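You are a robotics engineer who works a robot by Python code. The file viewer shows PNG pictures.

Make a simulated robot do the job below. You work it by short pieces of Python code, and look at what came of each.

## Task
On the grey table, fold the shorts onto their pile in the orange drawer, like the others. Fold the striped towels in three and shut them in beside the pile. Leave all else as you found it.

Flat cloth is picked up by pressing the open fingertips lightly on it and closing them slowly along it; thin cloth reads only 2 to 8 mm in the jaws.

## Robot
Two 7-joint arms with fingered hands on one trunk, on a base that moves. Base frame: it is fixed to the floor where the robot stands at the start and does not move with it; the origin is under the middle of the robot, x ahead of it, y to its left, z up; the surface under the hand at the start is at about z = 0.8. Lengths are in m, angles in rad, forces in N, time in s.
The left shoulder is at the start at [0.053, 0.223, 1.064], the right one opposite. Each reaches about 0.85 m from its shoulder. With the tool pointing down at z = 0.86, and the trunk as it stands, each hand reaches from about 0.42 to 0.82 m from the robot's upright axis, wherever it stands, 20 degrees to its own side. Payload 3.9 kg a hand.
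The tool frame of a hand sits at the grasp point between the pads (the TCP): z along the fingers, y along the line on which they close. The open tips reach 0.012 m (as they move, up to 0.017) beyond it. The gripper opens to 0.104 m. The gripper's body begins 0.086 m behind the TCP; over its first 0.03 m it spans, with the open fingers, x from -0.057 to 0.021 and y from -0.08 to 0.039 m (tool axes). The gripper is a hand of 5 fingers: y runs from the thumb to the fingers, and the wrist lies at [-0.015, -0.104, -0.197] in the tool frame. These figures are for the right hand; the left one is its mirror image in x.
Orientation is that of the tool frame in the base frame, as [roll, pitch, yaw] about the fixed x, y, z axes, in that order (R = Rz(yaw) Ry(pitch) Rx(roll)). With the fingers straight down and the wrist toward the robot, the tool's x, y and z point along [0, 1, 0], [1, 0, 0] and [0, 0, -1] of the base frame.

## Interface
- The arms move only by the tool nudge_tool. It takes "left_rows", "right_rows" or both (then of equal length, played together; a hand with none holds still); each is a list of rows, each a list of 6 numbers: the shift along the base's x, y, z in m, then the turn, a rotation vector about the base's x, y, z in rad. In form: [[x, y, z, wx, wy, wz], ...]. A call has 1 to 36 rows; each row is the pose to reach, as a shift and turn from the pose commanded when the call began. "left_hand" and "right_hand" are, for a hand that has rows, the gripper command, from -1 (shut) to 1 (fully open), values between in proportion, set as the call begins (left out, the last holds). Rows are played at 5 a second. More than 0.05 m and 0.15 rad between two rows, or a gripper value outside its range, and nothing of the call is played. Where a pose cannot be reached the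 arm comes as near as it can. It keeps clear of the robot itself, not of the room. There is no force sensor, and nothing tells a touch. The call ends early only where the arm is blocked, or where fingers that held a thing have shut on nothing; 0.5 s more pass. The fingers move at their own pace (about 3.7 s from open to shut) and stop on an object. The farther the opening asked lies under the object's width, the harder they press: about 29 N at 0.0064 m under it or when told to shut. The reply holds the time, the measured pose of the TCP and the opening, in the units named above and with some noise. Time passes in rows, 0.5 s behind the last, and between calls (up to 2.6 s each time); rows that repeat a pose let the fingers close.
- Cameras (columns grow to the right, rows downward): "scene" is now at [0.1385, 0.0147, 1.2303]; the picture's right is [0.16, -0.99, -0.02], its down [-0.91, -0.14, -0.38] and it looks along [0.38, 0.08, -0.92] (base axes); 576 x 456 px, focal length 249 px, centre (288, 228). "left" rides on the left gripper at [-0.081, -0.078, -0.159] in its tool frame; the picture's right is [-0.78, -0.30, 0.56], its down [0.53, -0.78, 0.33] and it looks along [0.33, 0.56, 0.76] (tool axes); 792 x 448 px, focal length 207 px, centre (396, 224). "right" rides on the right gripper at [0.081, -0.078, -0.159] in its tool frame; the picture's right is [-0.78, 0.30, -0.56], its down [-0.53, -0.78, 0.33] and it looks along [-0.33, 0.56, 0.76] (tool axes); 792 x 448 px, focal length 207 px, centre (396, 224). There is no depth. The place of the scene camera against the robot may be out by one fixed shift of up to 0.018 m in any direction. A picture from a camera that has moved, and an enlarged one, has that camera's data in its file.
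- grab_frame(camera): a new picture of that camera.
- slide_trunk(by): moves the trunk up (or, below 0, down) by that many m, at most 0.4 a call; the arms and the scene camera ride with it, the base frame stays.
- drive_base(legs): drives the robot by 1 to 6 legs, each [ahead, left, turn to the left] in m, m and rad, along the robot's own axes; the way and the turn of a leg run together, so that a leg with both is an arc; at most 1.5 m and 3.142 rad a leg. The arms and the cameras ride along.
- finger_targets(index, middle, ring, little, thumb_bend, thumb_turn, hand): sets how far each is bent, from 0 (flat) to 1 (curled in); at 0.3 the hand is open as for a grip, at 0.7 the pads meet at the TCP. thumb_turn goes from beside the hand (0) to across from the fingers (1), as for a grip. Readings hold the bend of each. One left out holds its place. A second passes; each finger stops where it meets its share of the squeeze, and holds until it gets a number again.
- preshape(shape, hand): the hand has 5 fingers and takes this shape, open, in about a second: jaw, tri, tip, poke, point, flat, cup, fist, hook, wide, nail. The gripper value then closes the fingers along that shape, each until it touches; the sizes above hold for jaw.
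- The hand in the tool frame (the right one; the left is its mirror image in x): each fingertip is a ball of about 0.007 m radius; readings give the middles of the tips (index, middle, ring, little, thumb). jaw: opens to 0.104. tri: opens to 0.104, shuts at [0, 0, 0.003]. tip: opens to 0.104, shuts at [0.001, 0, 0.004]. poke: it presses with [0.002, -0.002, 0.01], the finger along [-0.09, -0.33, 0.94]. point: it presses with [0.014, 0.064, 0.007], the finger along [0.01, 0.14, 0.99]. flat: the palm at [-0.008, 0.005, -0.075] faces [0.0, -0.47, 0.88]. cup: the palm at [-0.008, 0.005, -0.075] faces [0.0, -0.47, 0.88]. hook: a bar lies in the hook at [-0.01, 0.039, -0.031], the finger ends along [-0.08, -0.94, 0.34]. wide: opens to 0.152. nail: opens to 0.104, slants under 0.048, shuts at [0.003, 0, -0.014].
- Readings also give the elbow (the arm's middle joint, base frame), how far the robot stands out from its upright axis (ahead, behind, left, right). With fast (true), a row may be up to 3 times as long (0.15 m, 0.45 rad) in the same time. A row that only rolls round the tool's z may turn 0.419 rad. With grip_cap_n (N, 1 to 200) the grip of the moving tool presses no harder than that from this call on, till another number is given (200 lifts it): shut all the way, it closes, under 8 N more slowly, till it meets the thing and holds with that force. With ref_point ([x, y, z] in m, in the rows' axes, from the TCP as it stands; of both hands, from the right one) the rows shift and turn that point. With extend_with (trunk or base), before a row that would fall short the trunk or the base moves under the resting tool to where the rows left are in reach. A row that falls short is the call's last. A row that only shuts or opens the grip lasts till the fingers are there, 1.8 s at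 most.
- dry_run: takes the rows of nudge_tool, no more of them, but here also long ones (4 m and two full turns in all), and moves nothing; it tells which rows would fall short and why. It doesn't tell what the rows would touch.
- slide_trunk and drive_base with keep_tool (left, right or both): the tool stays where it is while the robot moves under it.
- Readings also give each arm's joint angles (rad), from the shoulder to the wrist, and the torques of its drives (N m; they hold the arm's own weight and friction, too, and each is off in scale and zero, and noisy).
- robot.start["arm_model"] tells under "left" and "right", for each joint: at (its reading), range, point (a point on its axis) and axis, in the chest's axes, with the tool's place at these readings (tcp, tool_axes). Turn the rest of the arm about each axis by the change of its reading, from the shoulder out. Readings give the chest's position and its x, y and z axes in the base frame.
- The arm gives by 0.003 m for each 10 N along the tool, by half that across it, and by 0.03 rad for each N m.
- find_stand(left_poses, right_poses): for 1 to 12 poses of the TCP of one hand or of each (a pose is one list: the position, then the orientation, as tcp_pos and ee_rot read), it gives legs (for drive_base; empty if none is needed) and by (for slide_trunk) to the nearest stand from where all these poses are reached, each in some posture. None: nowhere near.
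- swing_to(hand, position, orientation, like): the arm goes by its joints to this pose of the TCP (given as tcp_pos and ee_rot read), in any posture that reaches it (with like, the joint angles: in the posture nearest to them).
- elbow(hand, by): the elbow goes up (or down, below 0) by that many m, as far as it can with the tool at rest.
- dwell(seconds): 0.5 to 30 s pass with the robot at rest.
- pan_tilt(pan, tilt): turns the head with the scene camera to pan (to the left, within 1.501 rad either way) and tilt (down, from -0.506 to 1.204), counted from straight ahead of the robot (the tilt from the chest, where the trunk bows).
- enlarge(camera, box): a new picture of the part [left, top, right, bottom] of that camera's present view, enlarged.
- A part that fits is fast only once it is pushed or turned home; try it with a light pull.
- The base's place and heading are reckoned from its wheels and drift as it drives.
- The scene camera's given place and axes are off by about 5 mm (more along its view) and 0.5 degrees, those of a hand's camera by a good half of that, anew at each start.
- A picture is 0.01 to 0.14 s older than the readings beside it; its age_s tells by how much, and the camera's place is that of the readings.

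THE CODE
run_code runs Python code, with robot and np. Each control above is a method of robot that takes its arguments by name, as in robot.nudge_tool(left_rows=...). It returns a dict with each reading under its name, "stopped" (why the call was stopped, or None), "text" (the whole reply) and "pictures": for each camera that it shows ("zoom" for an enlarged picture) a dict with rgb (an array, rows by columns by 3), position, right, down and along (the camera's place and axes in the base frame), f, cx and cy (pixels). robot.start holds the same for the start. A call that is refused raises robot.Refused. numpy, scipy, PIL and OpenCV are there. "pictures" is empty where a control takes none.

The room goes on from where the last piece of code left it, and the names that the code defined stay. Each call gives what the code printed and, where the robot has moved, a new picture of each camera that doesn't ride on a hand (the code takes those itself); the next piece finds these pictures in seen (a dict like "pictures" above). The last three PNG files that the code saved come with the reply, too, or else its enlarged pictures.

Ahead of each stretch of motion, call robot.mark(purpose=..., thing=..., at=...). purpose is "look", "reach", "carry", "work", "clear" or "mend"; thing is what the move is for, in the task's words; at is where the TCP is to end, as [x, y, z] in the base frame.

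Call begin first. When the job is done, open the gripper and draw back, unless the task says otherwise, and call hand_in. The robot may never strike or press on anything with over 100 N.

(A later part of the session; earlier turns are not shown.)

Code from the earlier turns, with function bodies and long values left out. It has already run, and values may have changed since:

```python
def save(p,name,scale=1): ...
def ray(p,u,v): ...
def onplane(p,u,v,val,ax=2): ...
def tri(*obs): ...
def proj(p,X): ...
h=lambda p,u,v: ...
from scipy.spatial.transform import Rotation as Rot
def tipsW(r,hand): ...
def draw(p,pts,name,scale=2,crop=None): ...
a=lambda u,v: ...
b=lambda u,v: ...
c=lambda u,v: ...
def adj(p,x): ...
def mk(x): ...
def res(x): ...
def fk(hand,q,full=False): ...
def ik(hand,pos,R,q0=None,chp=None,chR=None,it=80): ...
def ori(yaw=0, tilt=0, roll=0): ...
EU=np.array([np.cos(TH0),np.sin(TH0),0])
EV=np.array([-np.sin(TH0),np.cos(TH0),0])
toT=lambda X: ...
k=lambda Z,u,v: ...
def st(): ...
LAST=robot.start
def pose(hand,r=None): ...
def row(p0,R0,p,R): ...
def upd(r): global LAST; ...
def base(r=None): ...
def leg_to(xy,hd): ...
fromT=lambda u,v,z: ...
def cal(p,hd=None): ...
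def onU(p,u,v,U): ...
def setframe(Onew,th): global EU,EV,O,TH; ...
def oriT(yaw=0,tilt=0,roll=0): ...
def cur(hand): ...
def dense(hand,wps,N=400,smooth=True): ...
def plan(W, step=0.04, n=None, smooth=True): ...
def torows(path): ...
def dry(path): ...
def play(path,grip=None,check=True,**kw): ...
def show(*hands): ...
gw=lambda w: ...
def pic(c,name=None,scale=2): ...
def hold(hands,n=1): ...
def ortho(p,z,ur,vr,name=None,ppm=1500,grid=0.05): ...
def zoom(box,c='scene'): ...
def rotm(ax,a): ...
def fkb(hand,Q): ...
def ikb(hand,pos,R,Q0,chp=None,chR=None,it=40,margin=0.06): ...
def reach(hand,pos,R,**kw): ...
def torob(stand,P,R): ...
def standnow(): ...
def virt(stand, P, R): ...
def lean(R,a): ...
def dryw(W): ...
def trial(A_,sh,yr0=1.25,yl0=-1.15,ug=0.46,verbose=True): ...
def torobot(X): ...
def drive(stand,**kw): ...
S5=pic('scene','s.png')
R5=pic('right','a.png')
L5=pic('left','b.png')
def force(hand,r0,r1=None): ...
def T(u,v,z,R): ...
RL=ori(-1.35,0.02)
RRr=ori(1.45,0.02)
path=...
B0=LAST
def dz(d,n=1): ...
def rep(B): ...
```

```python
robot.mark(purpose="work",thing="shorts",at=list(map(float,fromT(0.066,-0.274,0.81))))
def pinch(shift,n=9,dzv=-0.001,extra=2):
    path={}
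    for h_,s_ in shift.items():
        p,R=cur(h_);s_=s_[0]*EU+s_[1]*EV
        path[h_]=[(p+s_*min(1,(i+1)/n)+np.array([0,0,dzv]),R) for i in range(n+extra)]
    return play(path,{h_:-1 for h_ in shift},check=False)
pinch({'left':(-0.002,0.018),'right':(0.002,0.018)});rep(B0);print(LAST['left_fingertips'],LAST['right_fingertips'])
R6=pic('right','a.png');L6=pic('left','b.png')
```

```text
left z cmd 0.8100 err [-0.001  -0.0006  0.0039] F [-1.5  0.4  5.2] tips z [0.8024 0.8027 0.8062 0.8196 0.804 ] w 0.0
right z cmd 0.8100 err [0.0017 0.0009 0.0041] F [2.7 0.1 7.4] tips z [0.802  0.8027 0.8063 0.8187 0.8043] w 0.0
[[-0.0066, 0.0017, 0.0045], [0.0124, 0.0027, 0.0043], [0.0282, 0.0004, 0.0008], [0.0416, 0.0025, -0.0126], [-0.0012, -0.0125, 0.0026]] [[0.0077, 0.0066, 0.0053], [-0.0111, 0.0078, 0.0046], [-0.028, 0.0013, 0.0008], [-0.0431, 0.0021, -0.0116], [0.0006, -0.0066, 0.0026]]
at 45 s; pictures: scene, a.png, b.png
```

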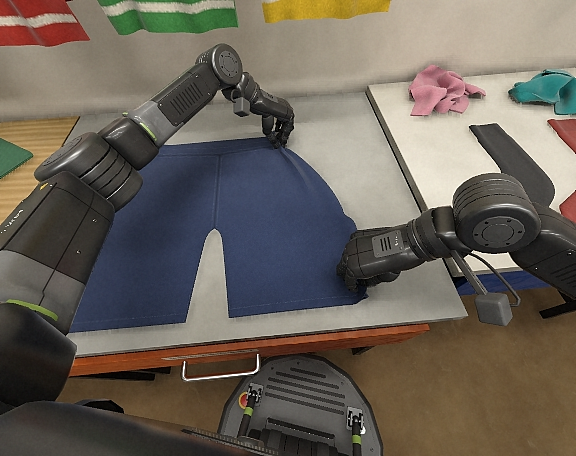

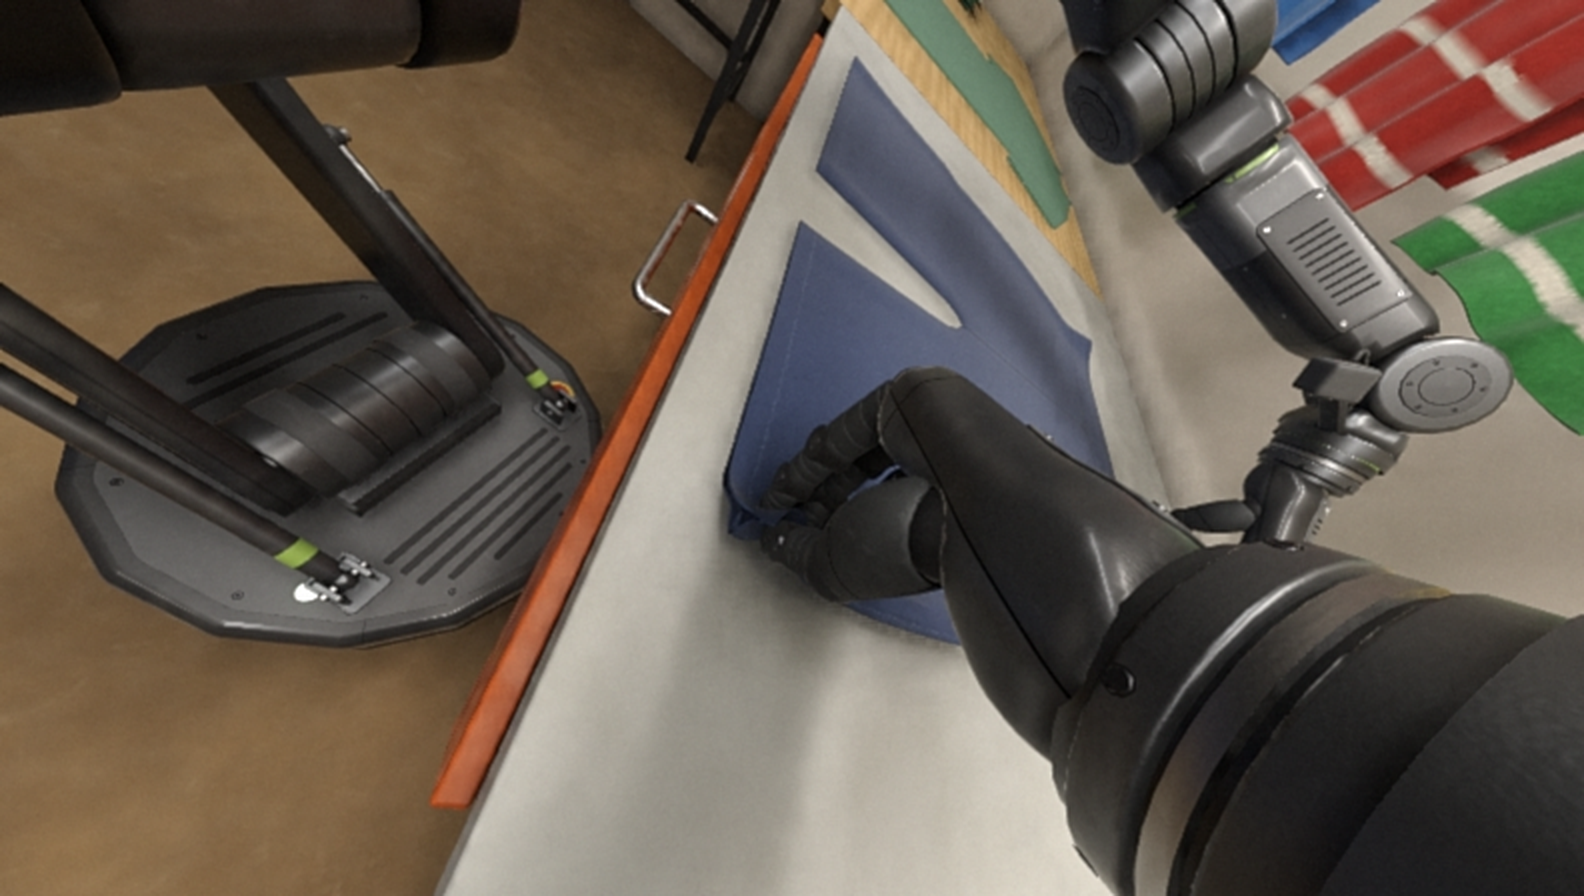

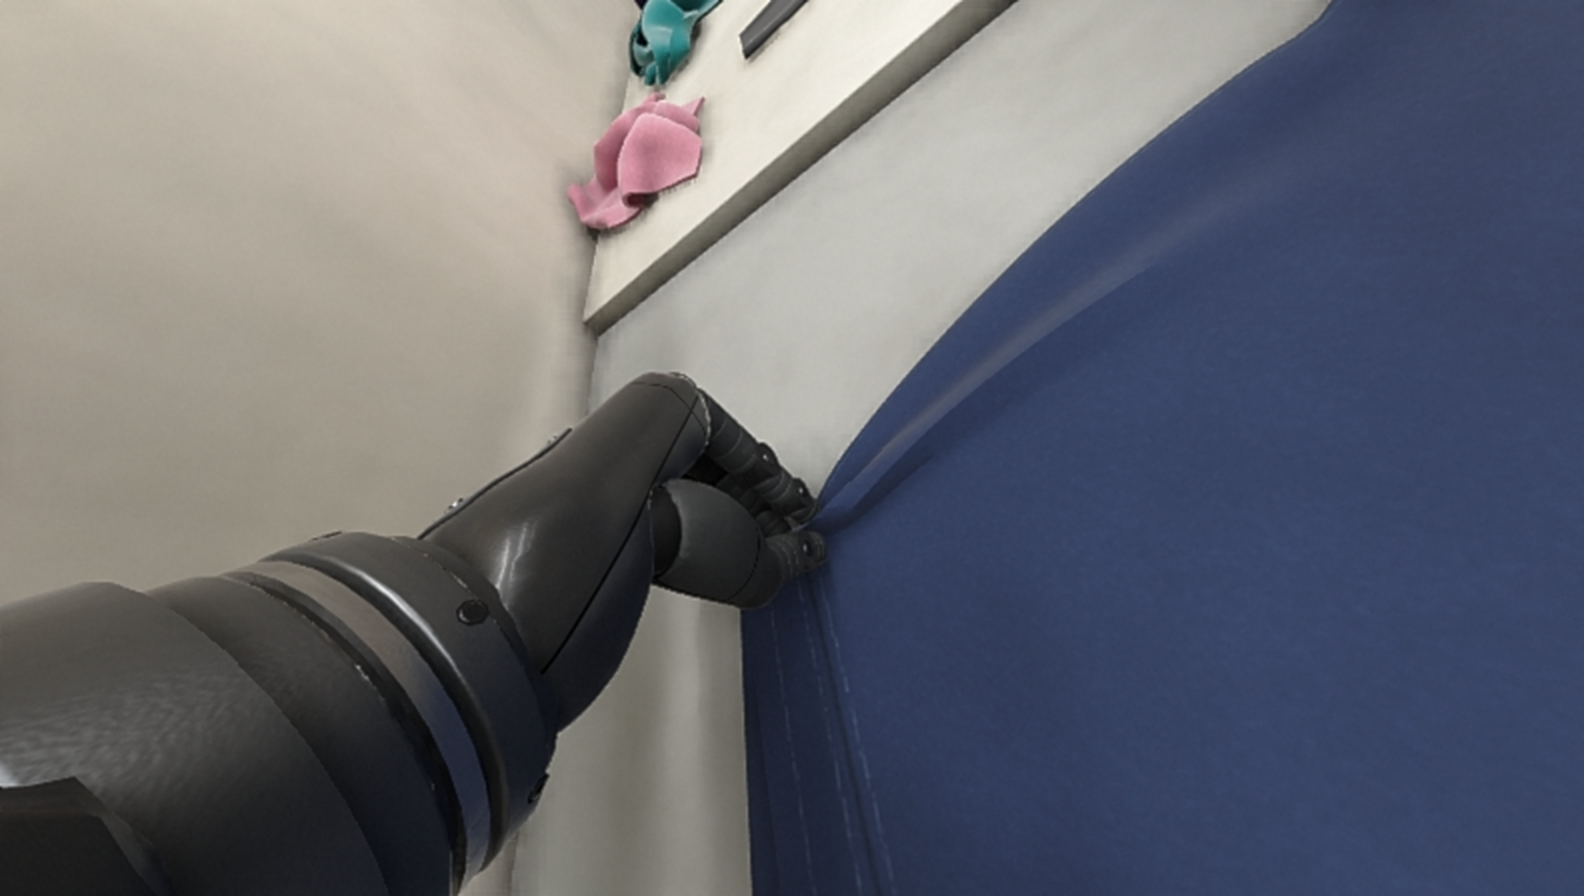

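```python
A1=standnow();print(A1)
for sh in (0.24,0.27):
    B_=A1+np.array([0,sh,0])
    Lw=[virt(A1,[0.466,-0.155,0.845],lean(ori(-1.35),0.1)),virt(A1,[0.462,-sh/2,0.89],lean(ori(-1.4,0.1),0.3)),virt(B_,[0.462,0.14,0.875],lean(ori(-1.5,0.35),0.3)),virt(B_,[0.466,0.165,0.82],lean(ori(-1.55,0.6),0.1))]
    Rw=[virt(A1,[0.07,-0.255,0.87],ori(1.45,0.05)),virt(A1,[0.08,-sh/2-0.02,1.0],ori(1.5,0.1)),virt(B_,[0.078,0.19,0.98],ori(1.57,0.0)),virt(B_,[0.068,0.27,0.825],ori(1.65,-0.3))]
    print(sh,dryw({'left':Lw,'right':Rw}))
```

```text
[-0.2225 -0.1357 -0.2835]
0.24 every row is in reach
0.27 every row is in reach
at 45 s; pictures: scene
```

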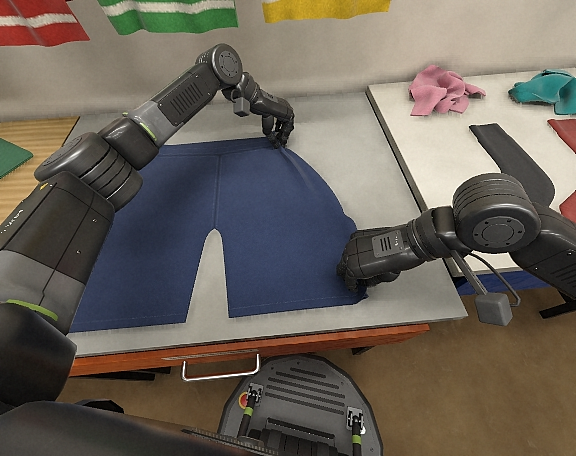

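```python
robot.mark(purpose="work",thing="shorts",at=list(map(float,fromT(0.068,0.27,0.825))))
path=plan({'left':[T(0.466,-0.155,0.845,lean(ori(-1.35),0.1)),T(0.464,-0.115,0.895,lean(ori(-1.4,0.1),0.3))],
           'right':[T(0.069,-0.255,0.87,ori(1.45,0.05)),T(0.072,-0.135,1.0,ori(1.5,0.1))]},step=0.022)
play(path);show();print(LAST['left_elbow'],LAST['right_elbow'])
pic('scene','s.png');R6=pic('right','a.png');L6=pic('left','b.png')
```

```text
left T [ 0.4642 -0.1138  0.8954] err [0.0004 0.0012 0.0004] rot [ 0.001  0.003 -0.002] w 0.0 tq [16.36, 1.7, 7.59, 2.05, 0.06, 0.94, 0.01]
right T [ 0.0717 -0.1341  1.0006] err [-0.0002  0.0009  0.0006] rot [-0.002  0.001  0.001] w 0.0 tq [12.54, 0.59, 6.06, -0.55, 0.12, 0.8, 0.08]
[0.58, 0.418, 1.008] [0.332, -0.267, 1.023]
at 49 s; pictures: scene, s.png, a.png, b.png
```

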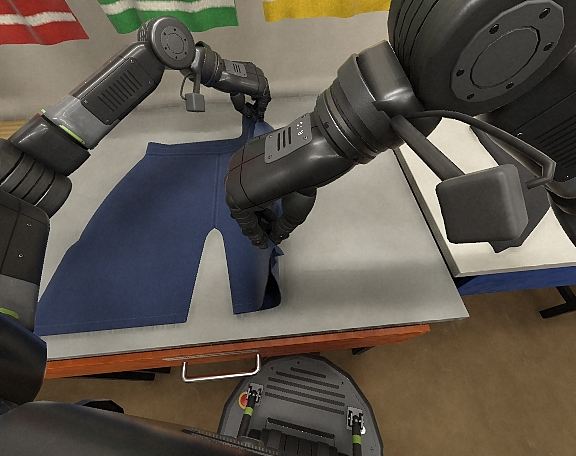

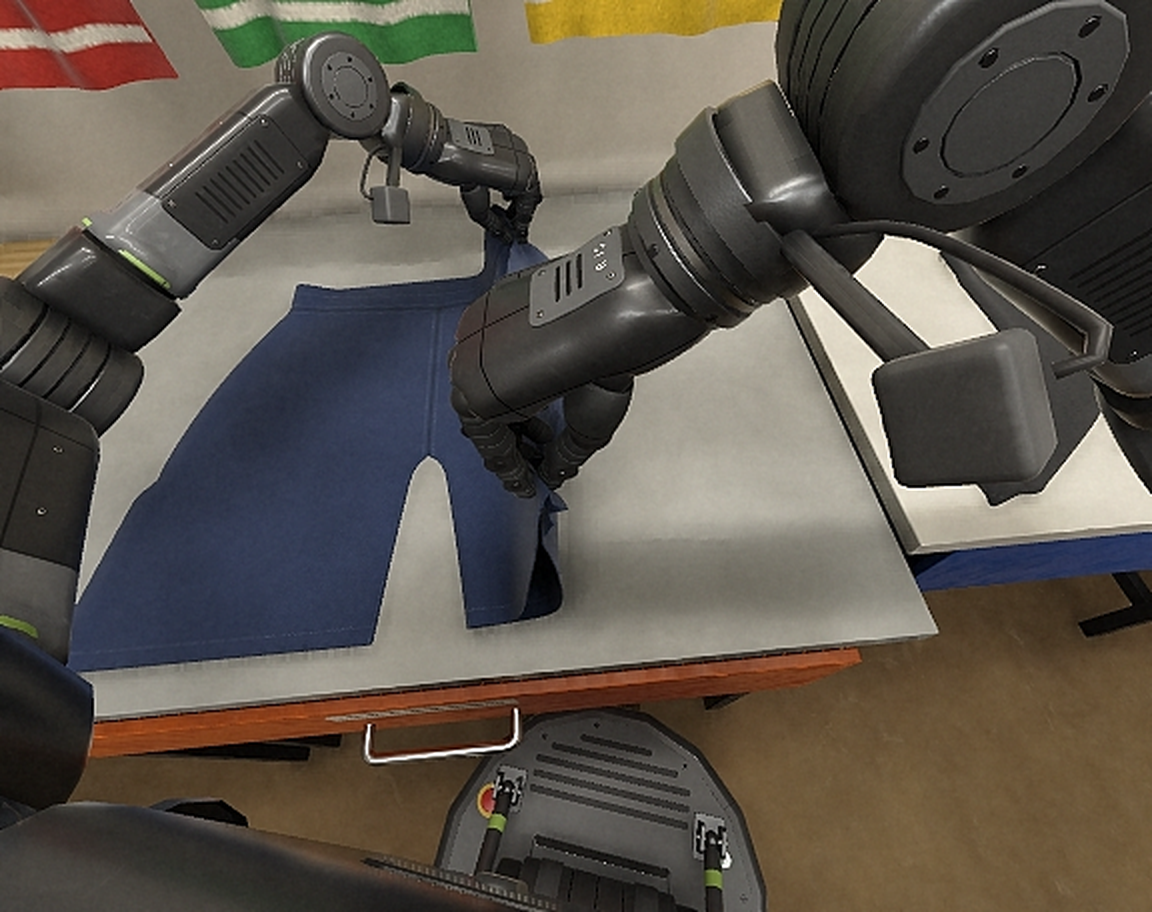

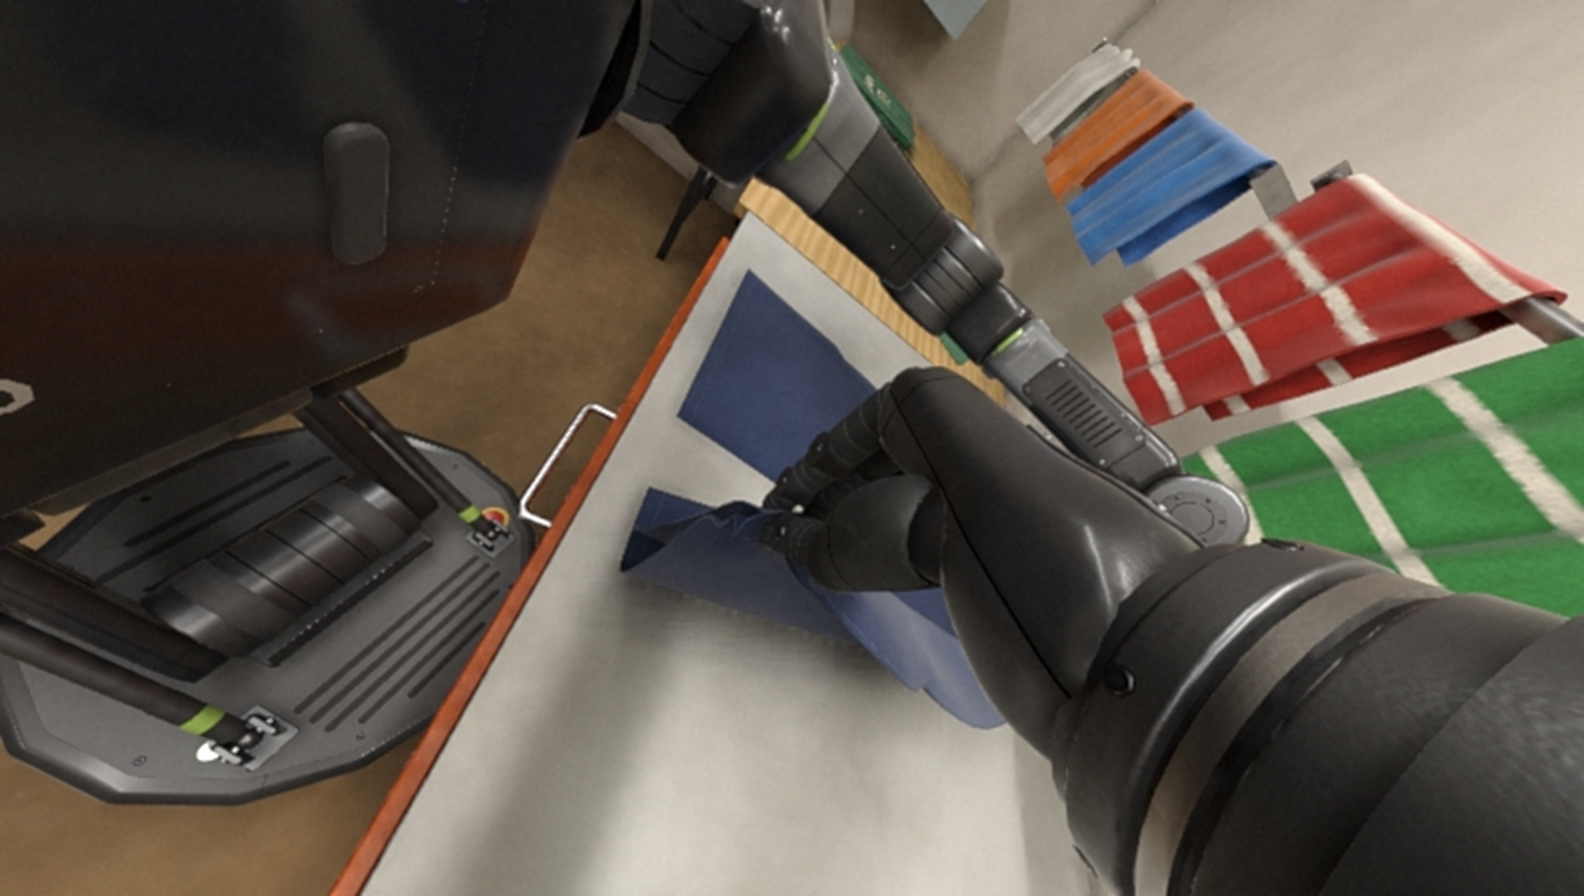

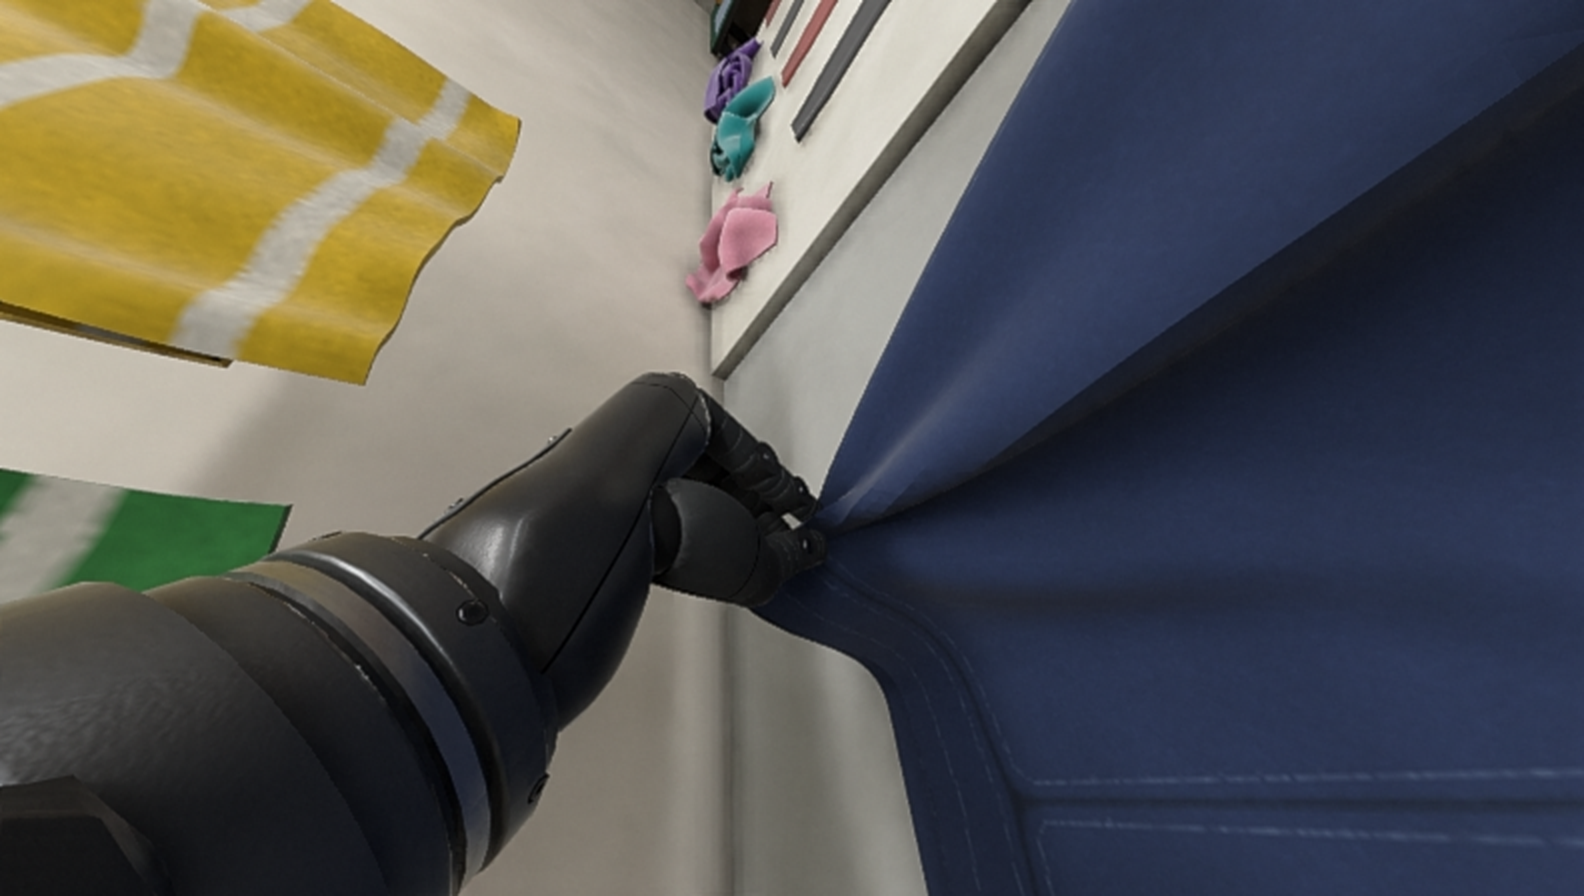

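```python
drive(A1+np.array([0,0.235,0]));show()
S7=pic('scene','s.png');R6=pic('right','a.png');L6=pic('left','b.png')
```

```text
leg [-0.066  0.226  0.   ] stand [-0.2271  0.1019 -0.2805]
left T [0.4635 0.1223 0.8952] err [0. 0. 0.] rot [0. 0. 0.] w 0.0 tq [16.75, 1.67, 7.48, 1.74, 0.04, 0.92, 0.0]
right T [0.0722 0.1008 1.0004] err [0. 0. 0.] rot [0. 0. 0.] w 0.0 tq [12.54, 0.4, 5.7, -0.58, -0.02, 0.9, 0.05]
at 52 s; pictures: scene, s.png, a.png, b.png
```

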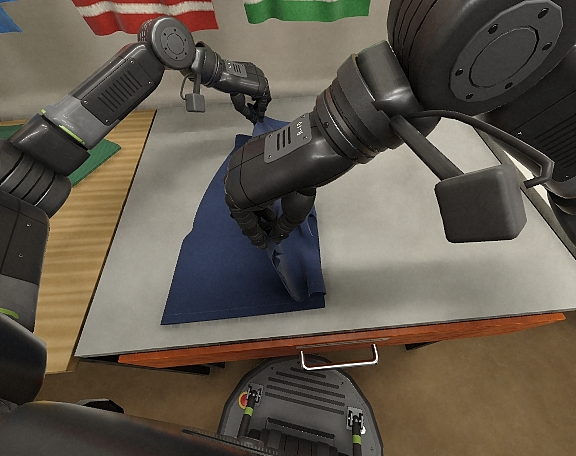

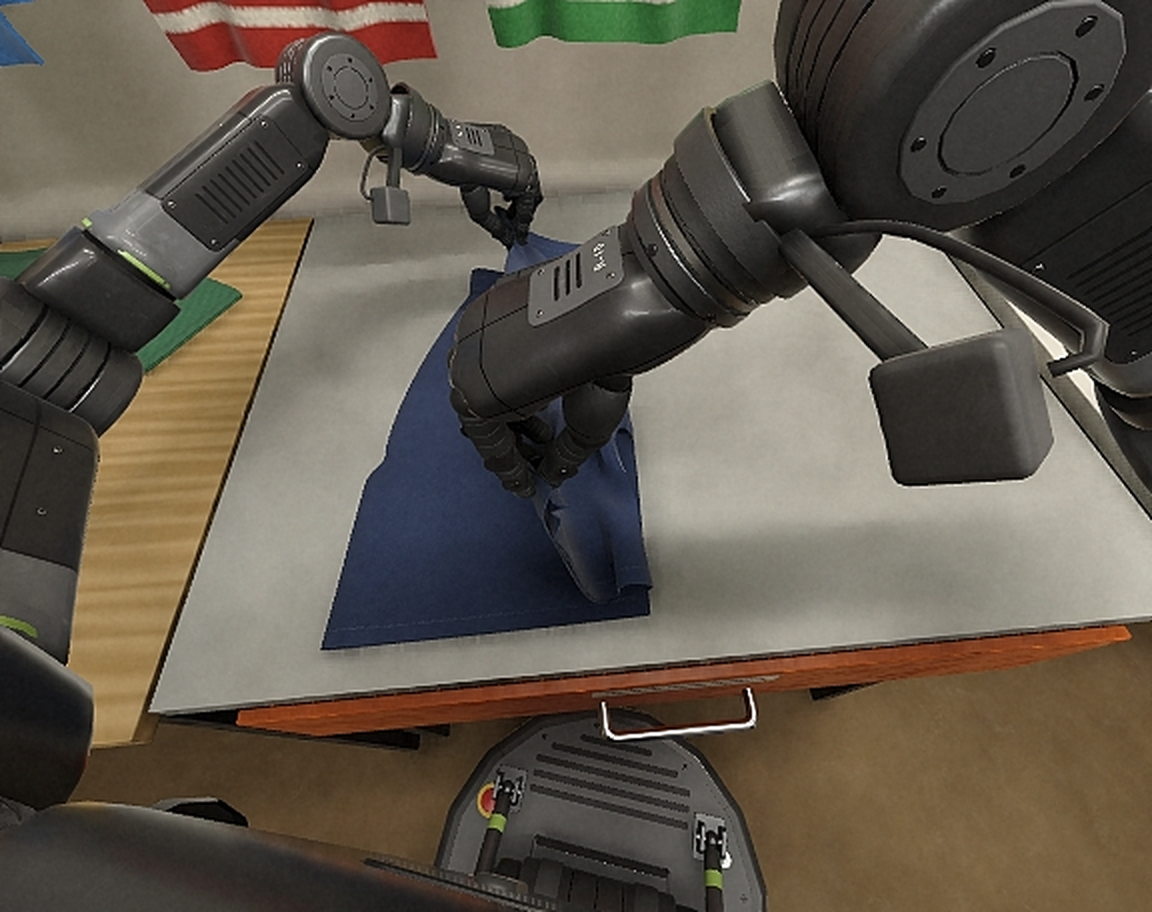

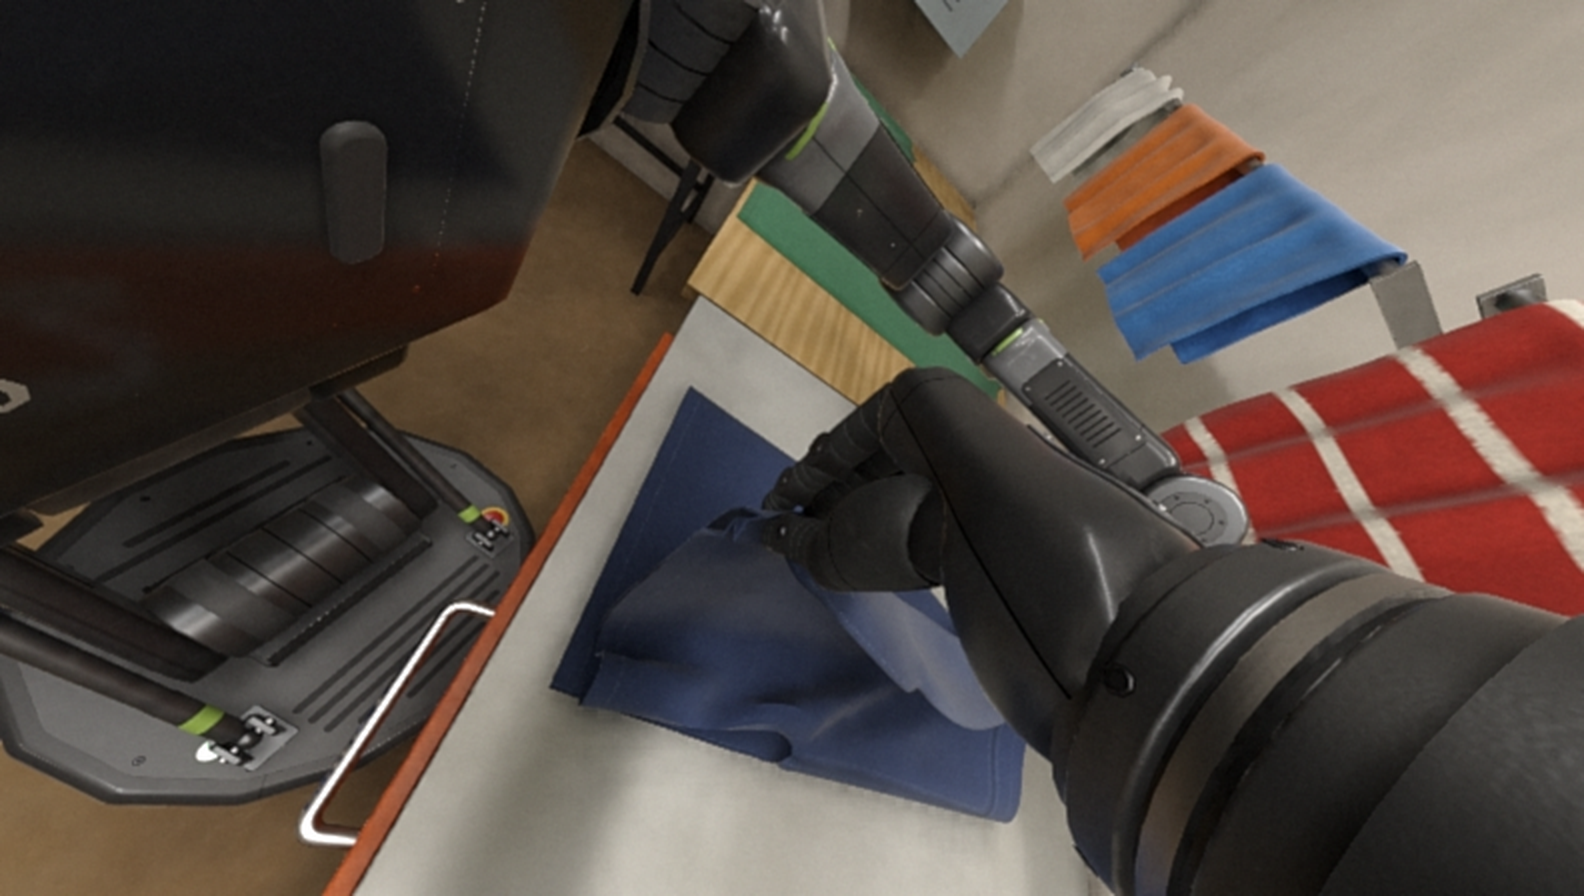

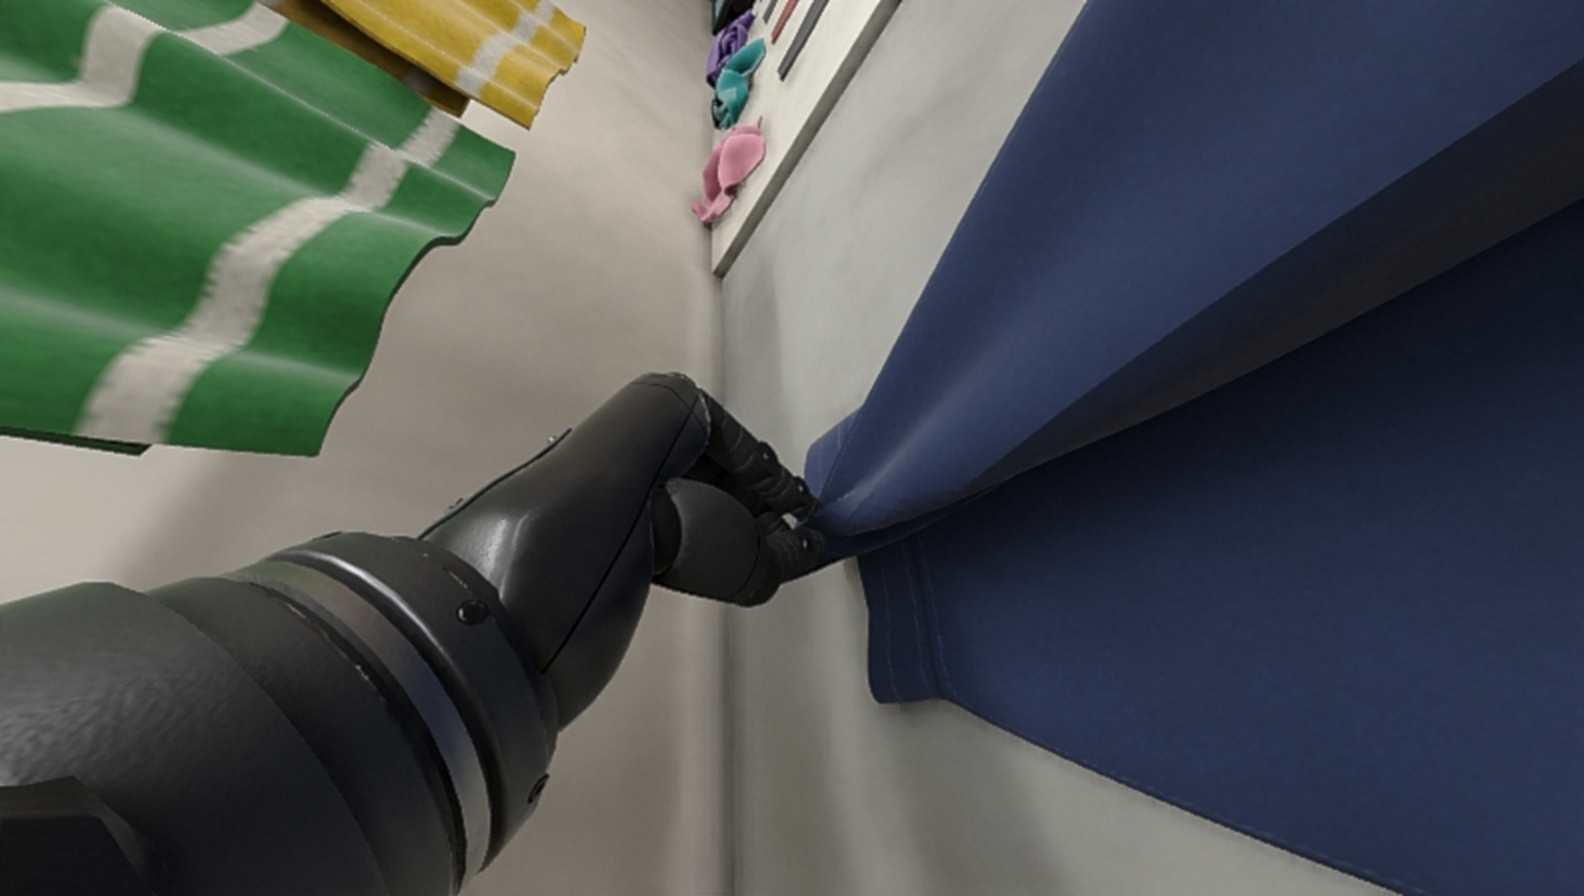

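```python
ortho(S7,0.805,(-0.05,0.62),(-0.2,0.5),'a.png',1400)
Z=zoom([520,230,1060,890][0:0]+[260,240,560,440],'right');save(Z,'z1.png',1.8)
Z=zoom([230,190,380,320]);save(Z,'z2.png',1.8)
```

```text
at 52 s; pictures: a.png, z1.png, z2.png
```

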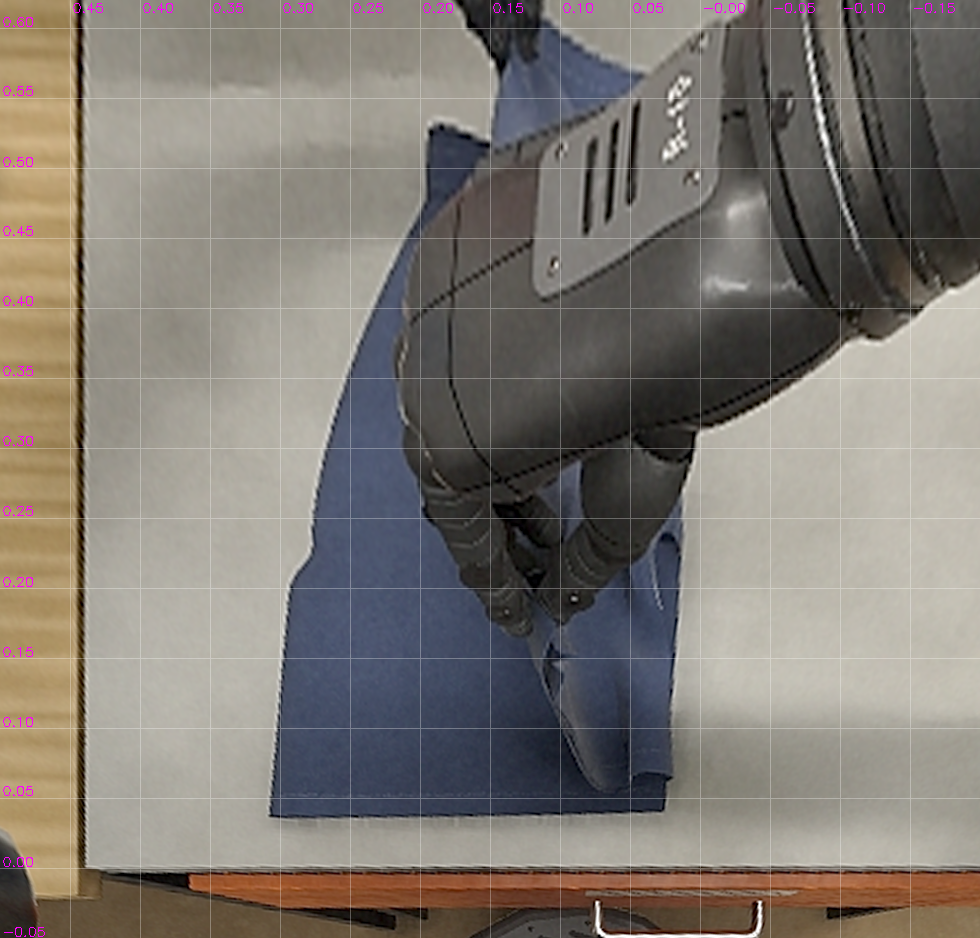

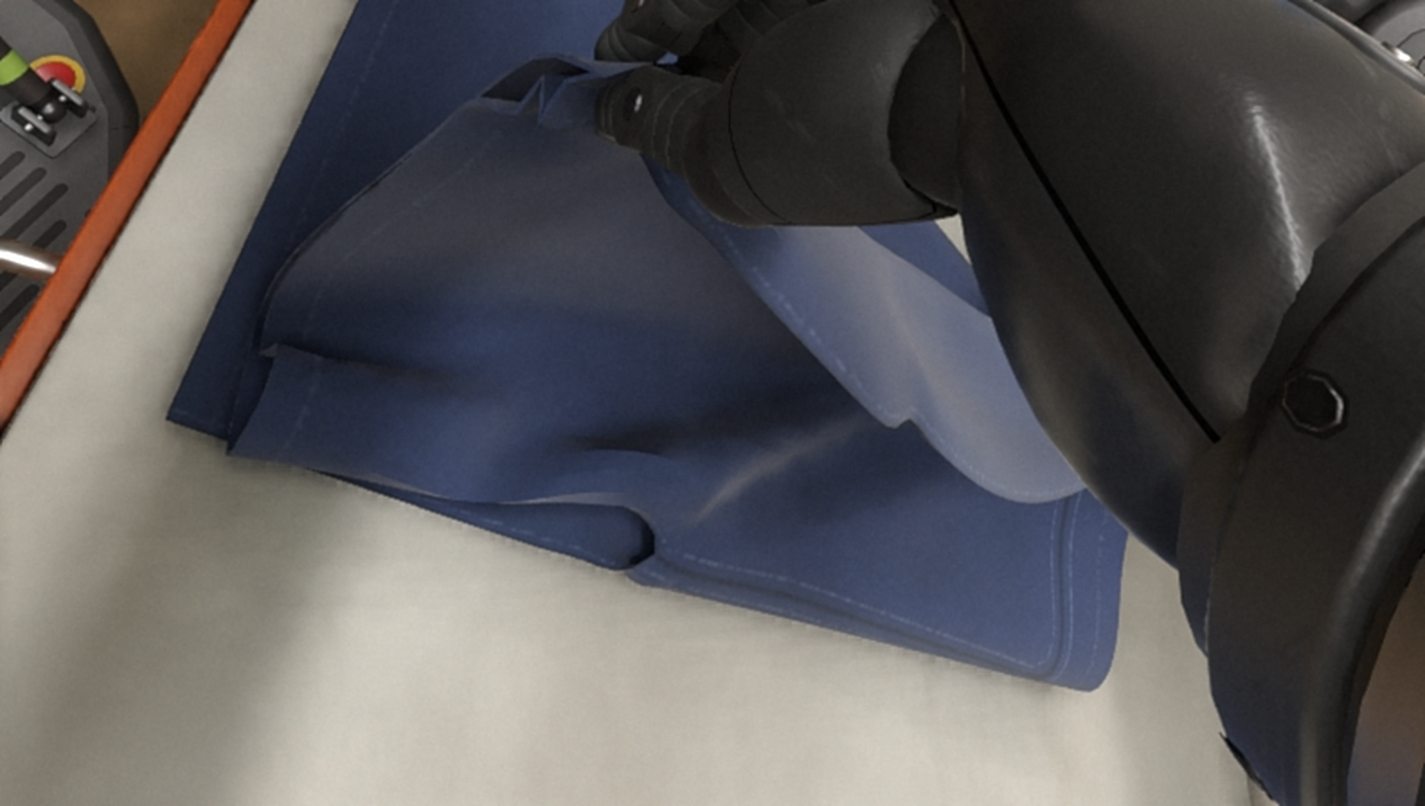

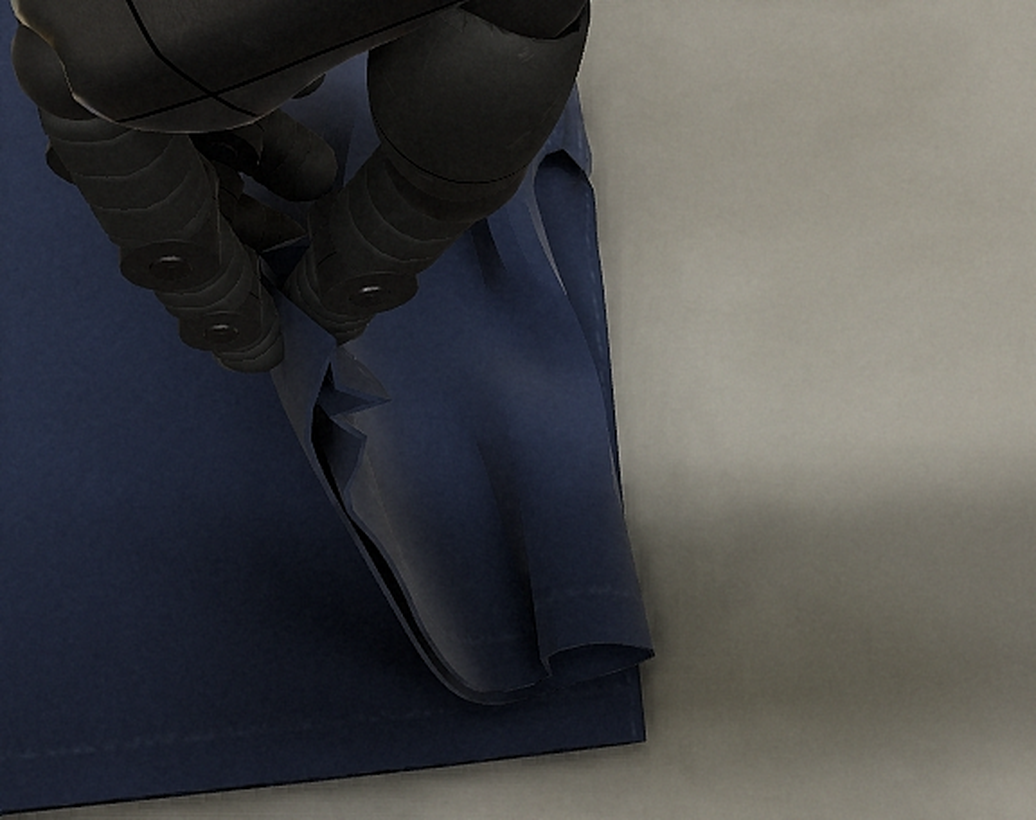

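```python
for tr in (-0.5,-0.4,-0.3):
    path=plan({'left':[T(0.464,0.14,0.885,lean(ori(-1.5,0.45),0.3)),T(0.466,0.153,0.85,lean(ori(-1.55,0.8),0.15))],
           'right':[T(0.068,0.185,0.985,ori(1.57,-0.1)),T(0.064,0.255,0.865,ori(1.6,tr))]},step=0.025)
    t=dry(path);print(tr,t)
    if 'every' in t:break
```

```text
-0.5 right hand would fall short: row 11 (row 11: the arm would meet the robot's body; short by 0.03 m and 0.07 rad; no clear posture reaches the last pose from here; it does with the base 0.071 m ahead and 0.071 to the left; it does with the tool turned by [0.209, 0.14, -0.087] rad about the base axes; with extend_with the robot looks for a place from which the rows are in reach)
-0.4 every row is in reach
at 52 s; pictures: scene
```

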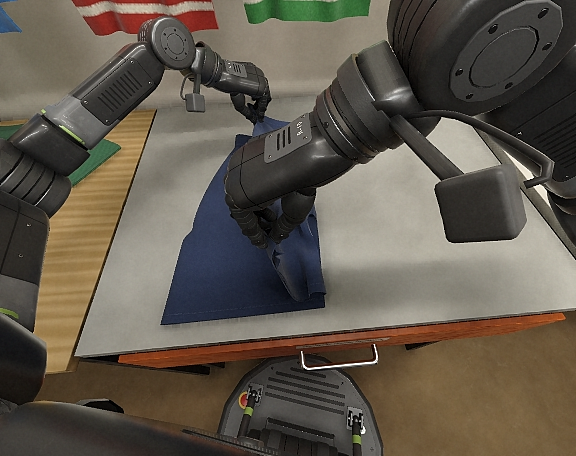

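```python
path=plan({'left':[T(0.464,0.14,0.885,lean(ori(-1.5,0.45),0.3)),T(0.465,0.153,0.852,lean(ori(-1.55,0.75),0.15))],
           'right':[T(0.069,0.185,0.985,ori(1.57,-0.1)),T(0.067,0.253,0.86,ori(1.6,-0.33))]},step=0.022)
play(path);show();print(toT(np.array(LAST['left_elbow'])),toT(np.array(LAST['right_elbow'])))
S7=pic('scene','s.png');R6=pic('right','a.png');L6=pic('left','b.png')
```

```text
left T [0.4648 0.1531 0.852 ] err [-0.0002  0.0001  0.    ] rot [ 0.002 -0.004 -0.002] w 0.0 tq [16.65, 4.54, 5.22, 4.35, 1.1, 0.33, 0.06]
right T [0.0668 0.2536 0.8599] err [-0.0001  0.0006 -0.0001] rot [-0.006 -0.001 -0.002] w 0.0 tq [11.04, 3.08, 7.04, -0.68, 0.0, 0.48, 0.11]
[0.1644 0.4174 0.933 ] [ 0.0874 -0.0843  1.105 ]
at 55 s; pictures: scene, s.png, a.png, b.png
```

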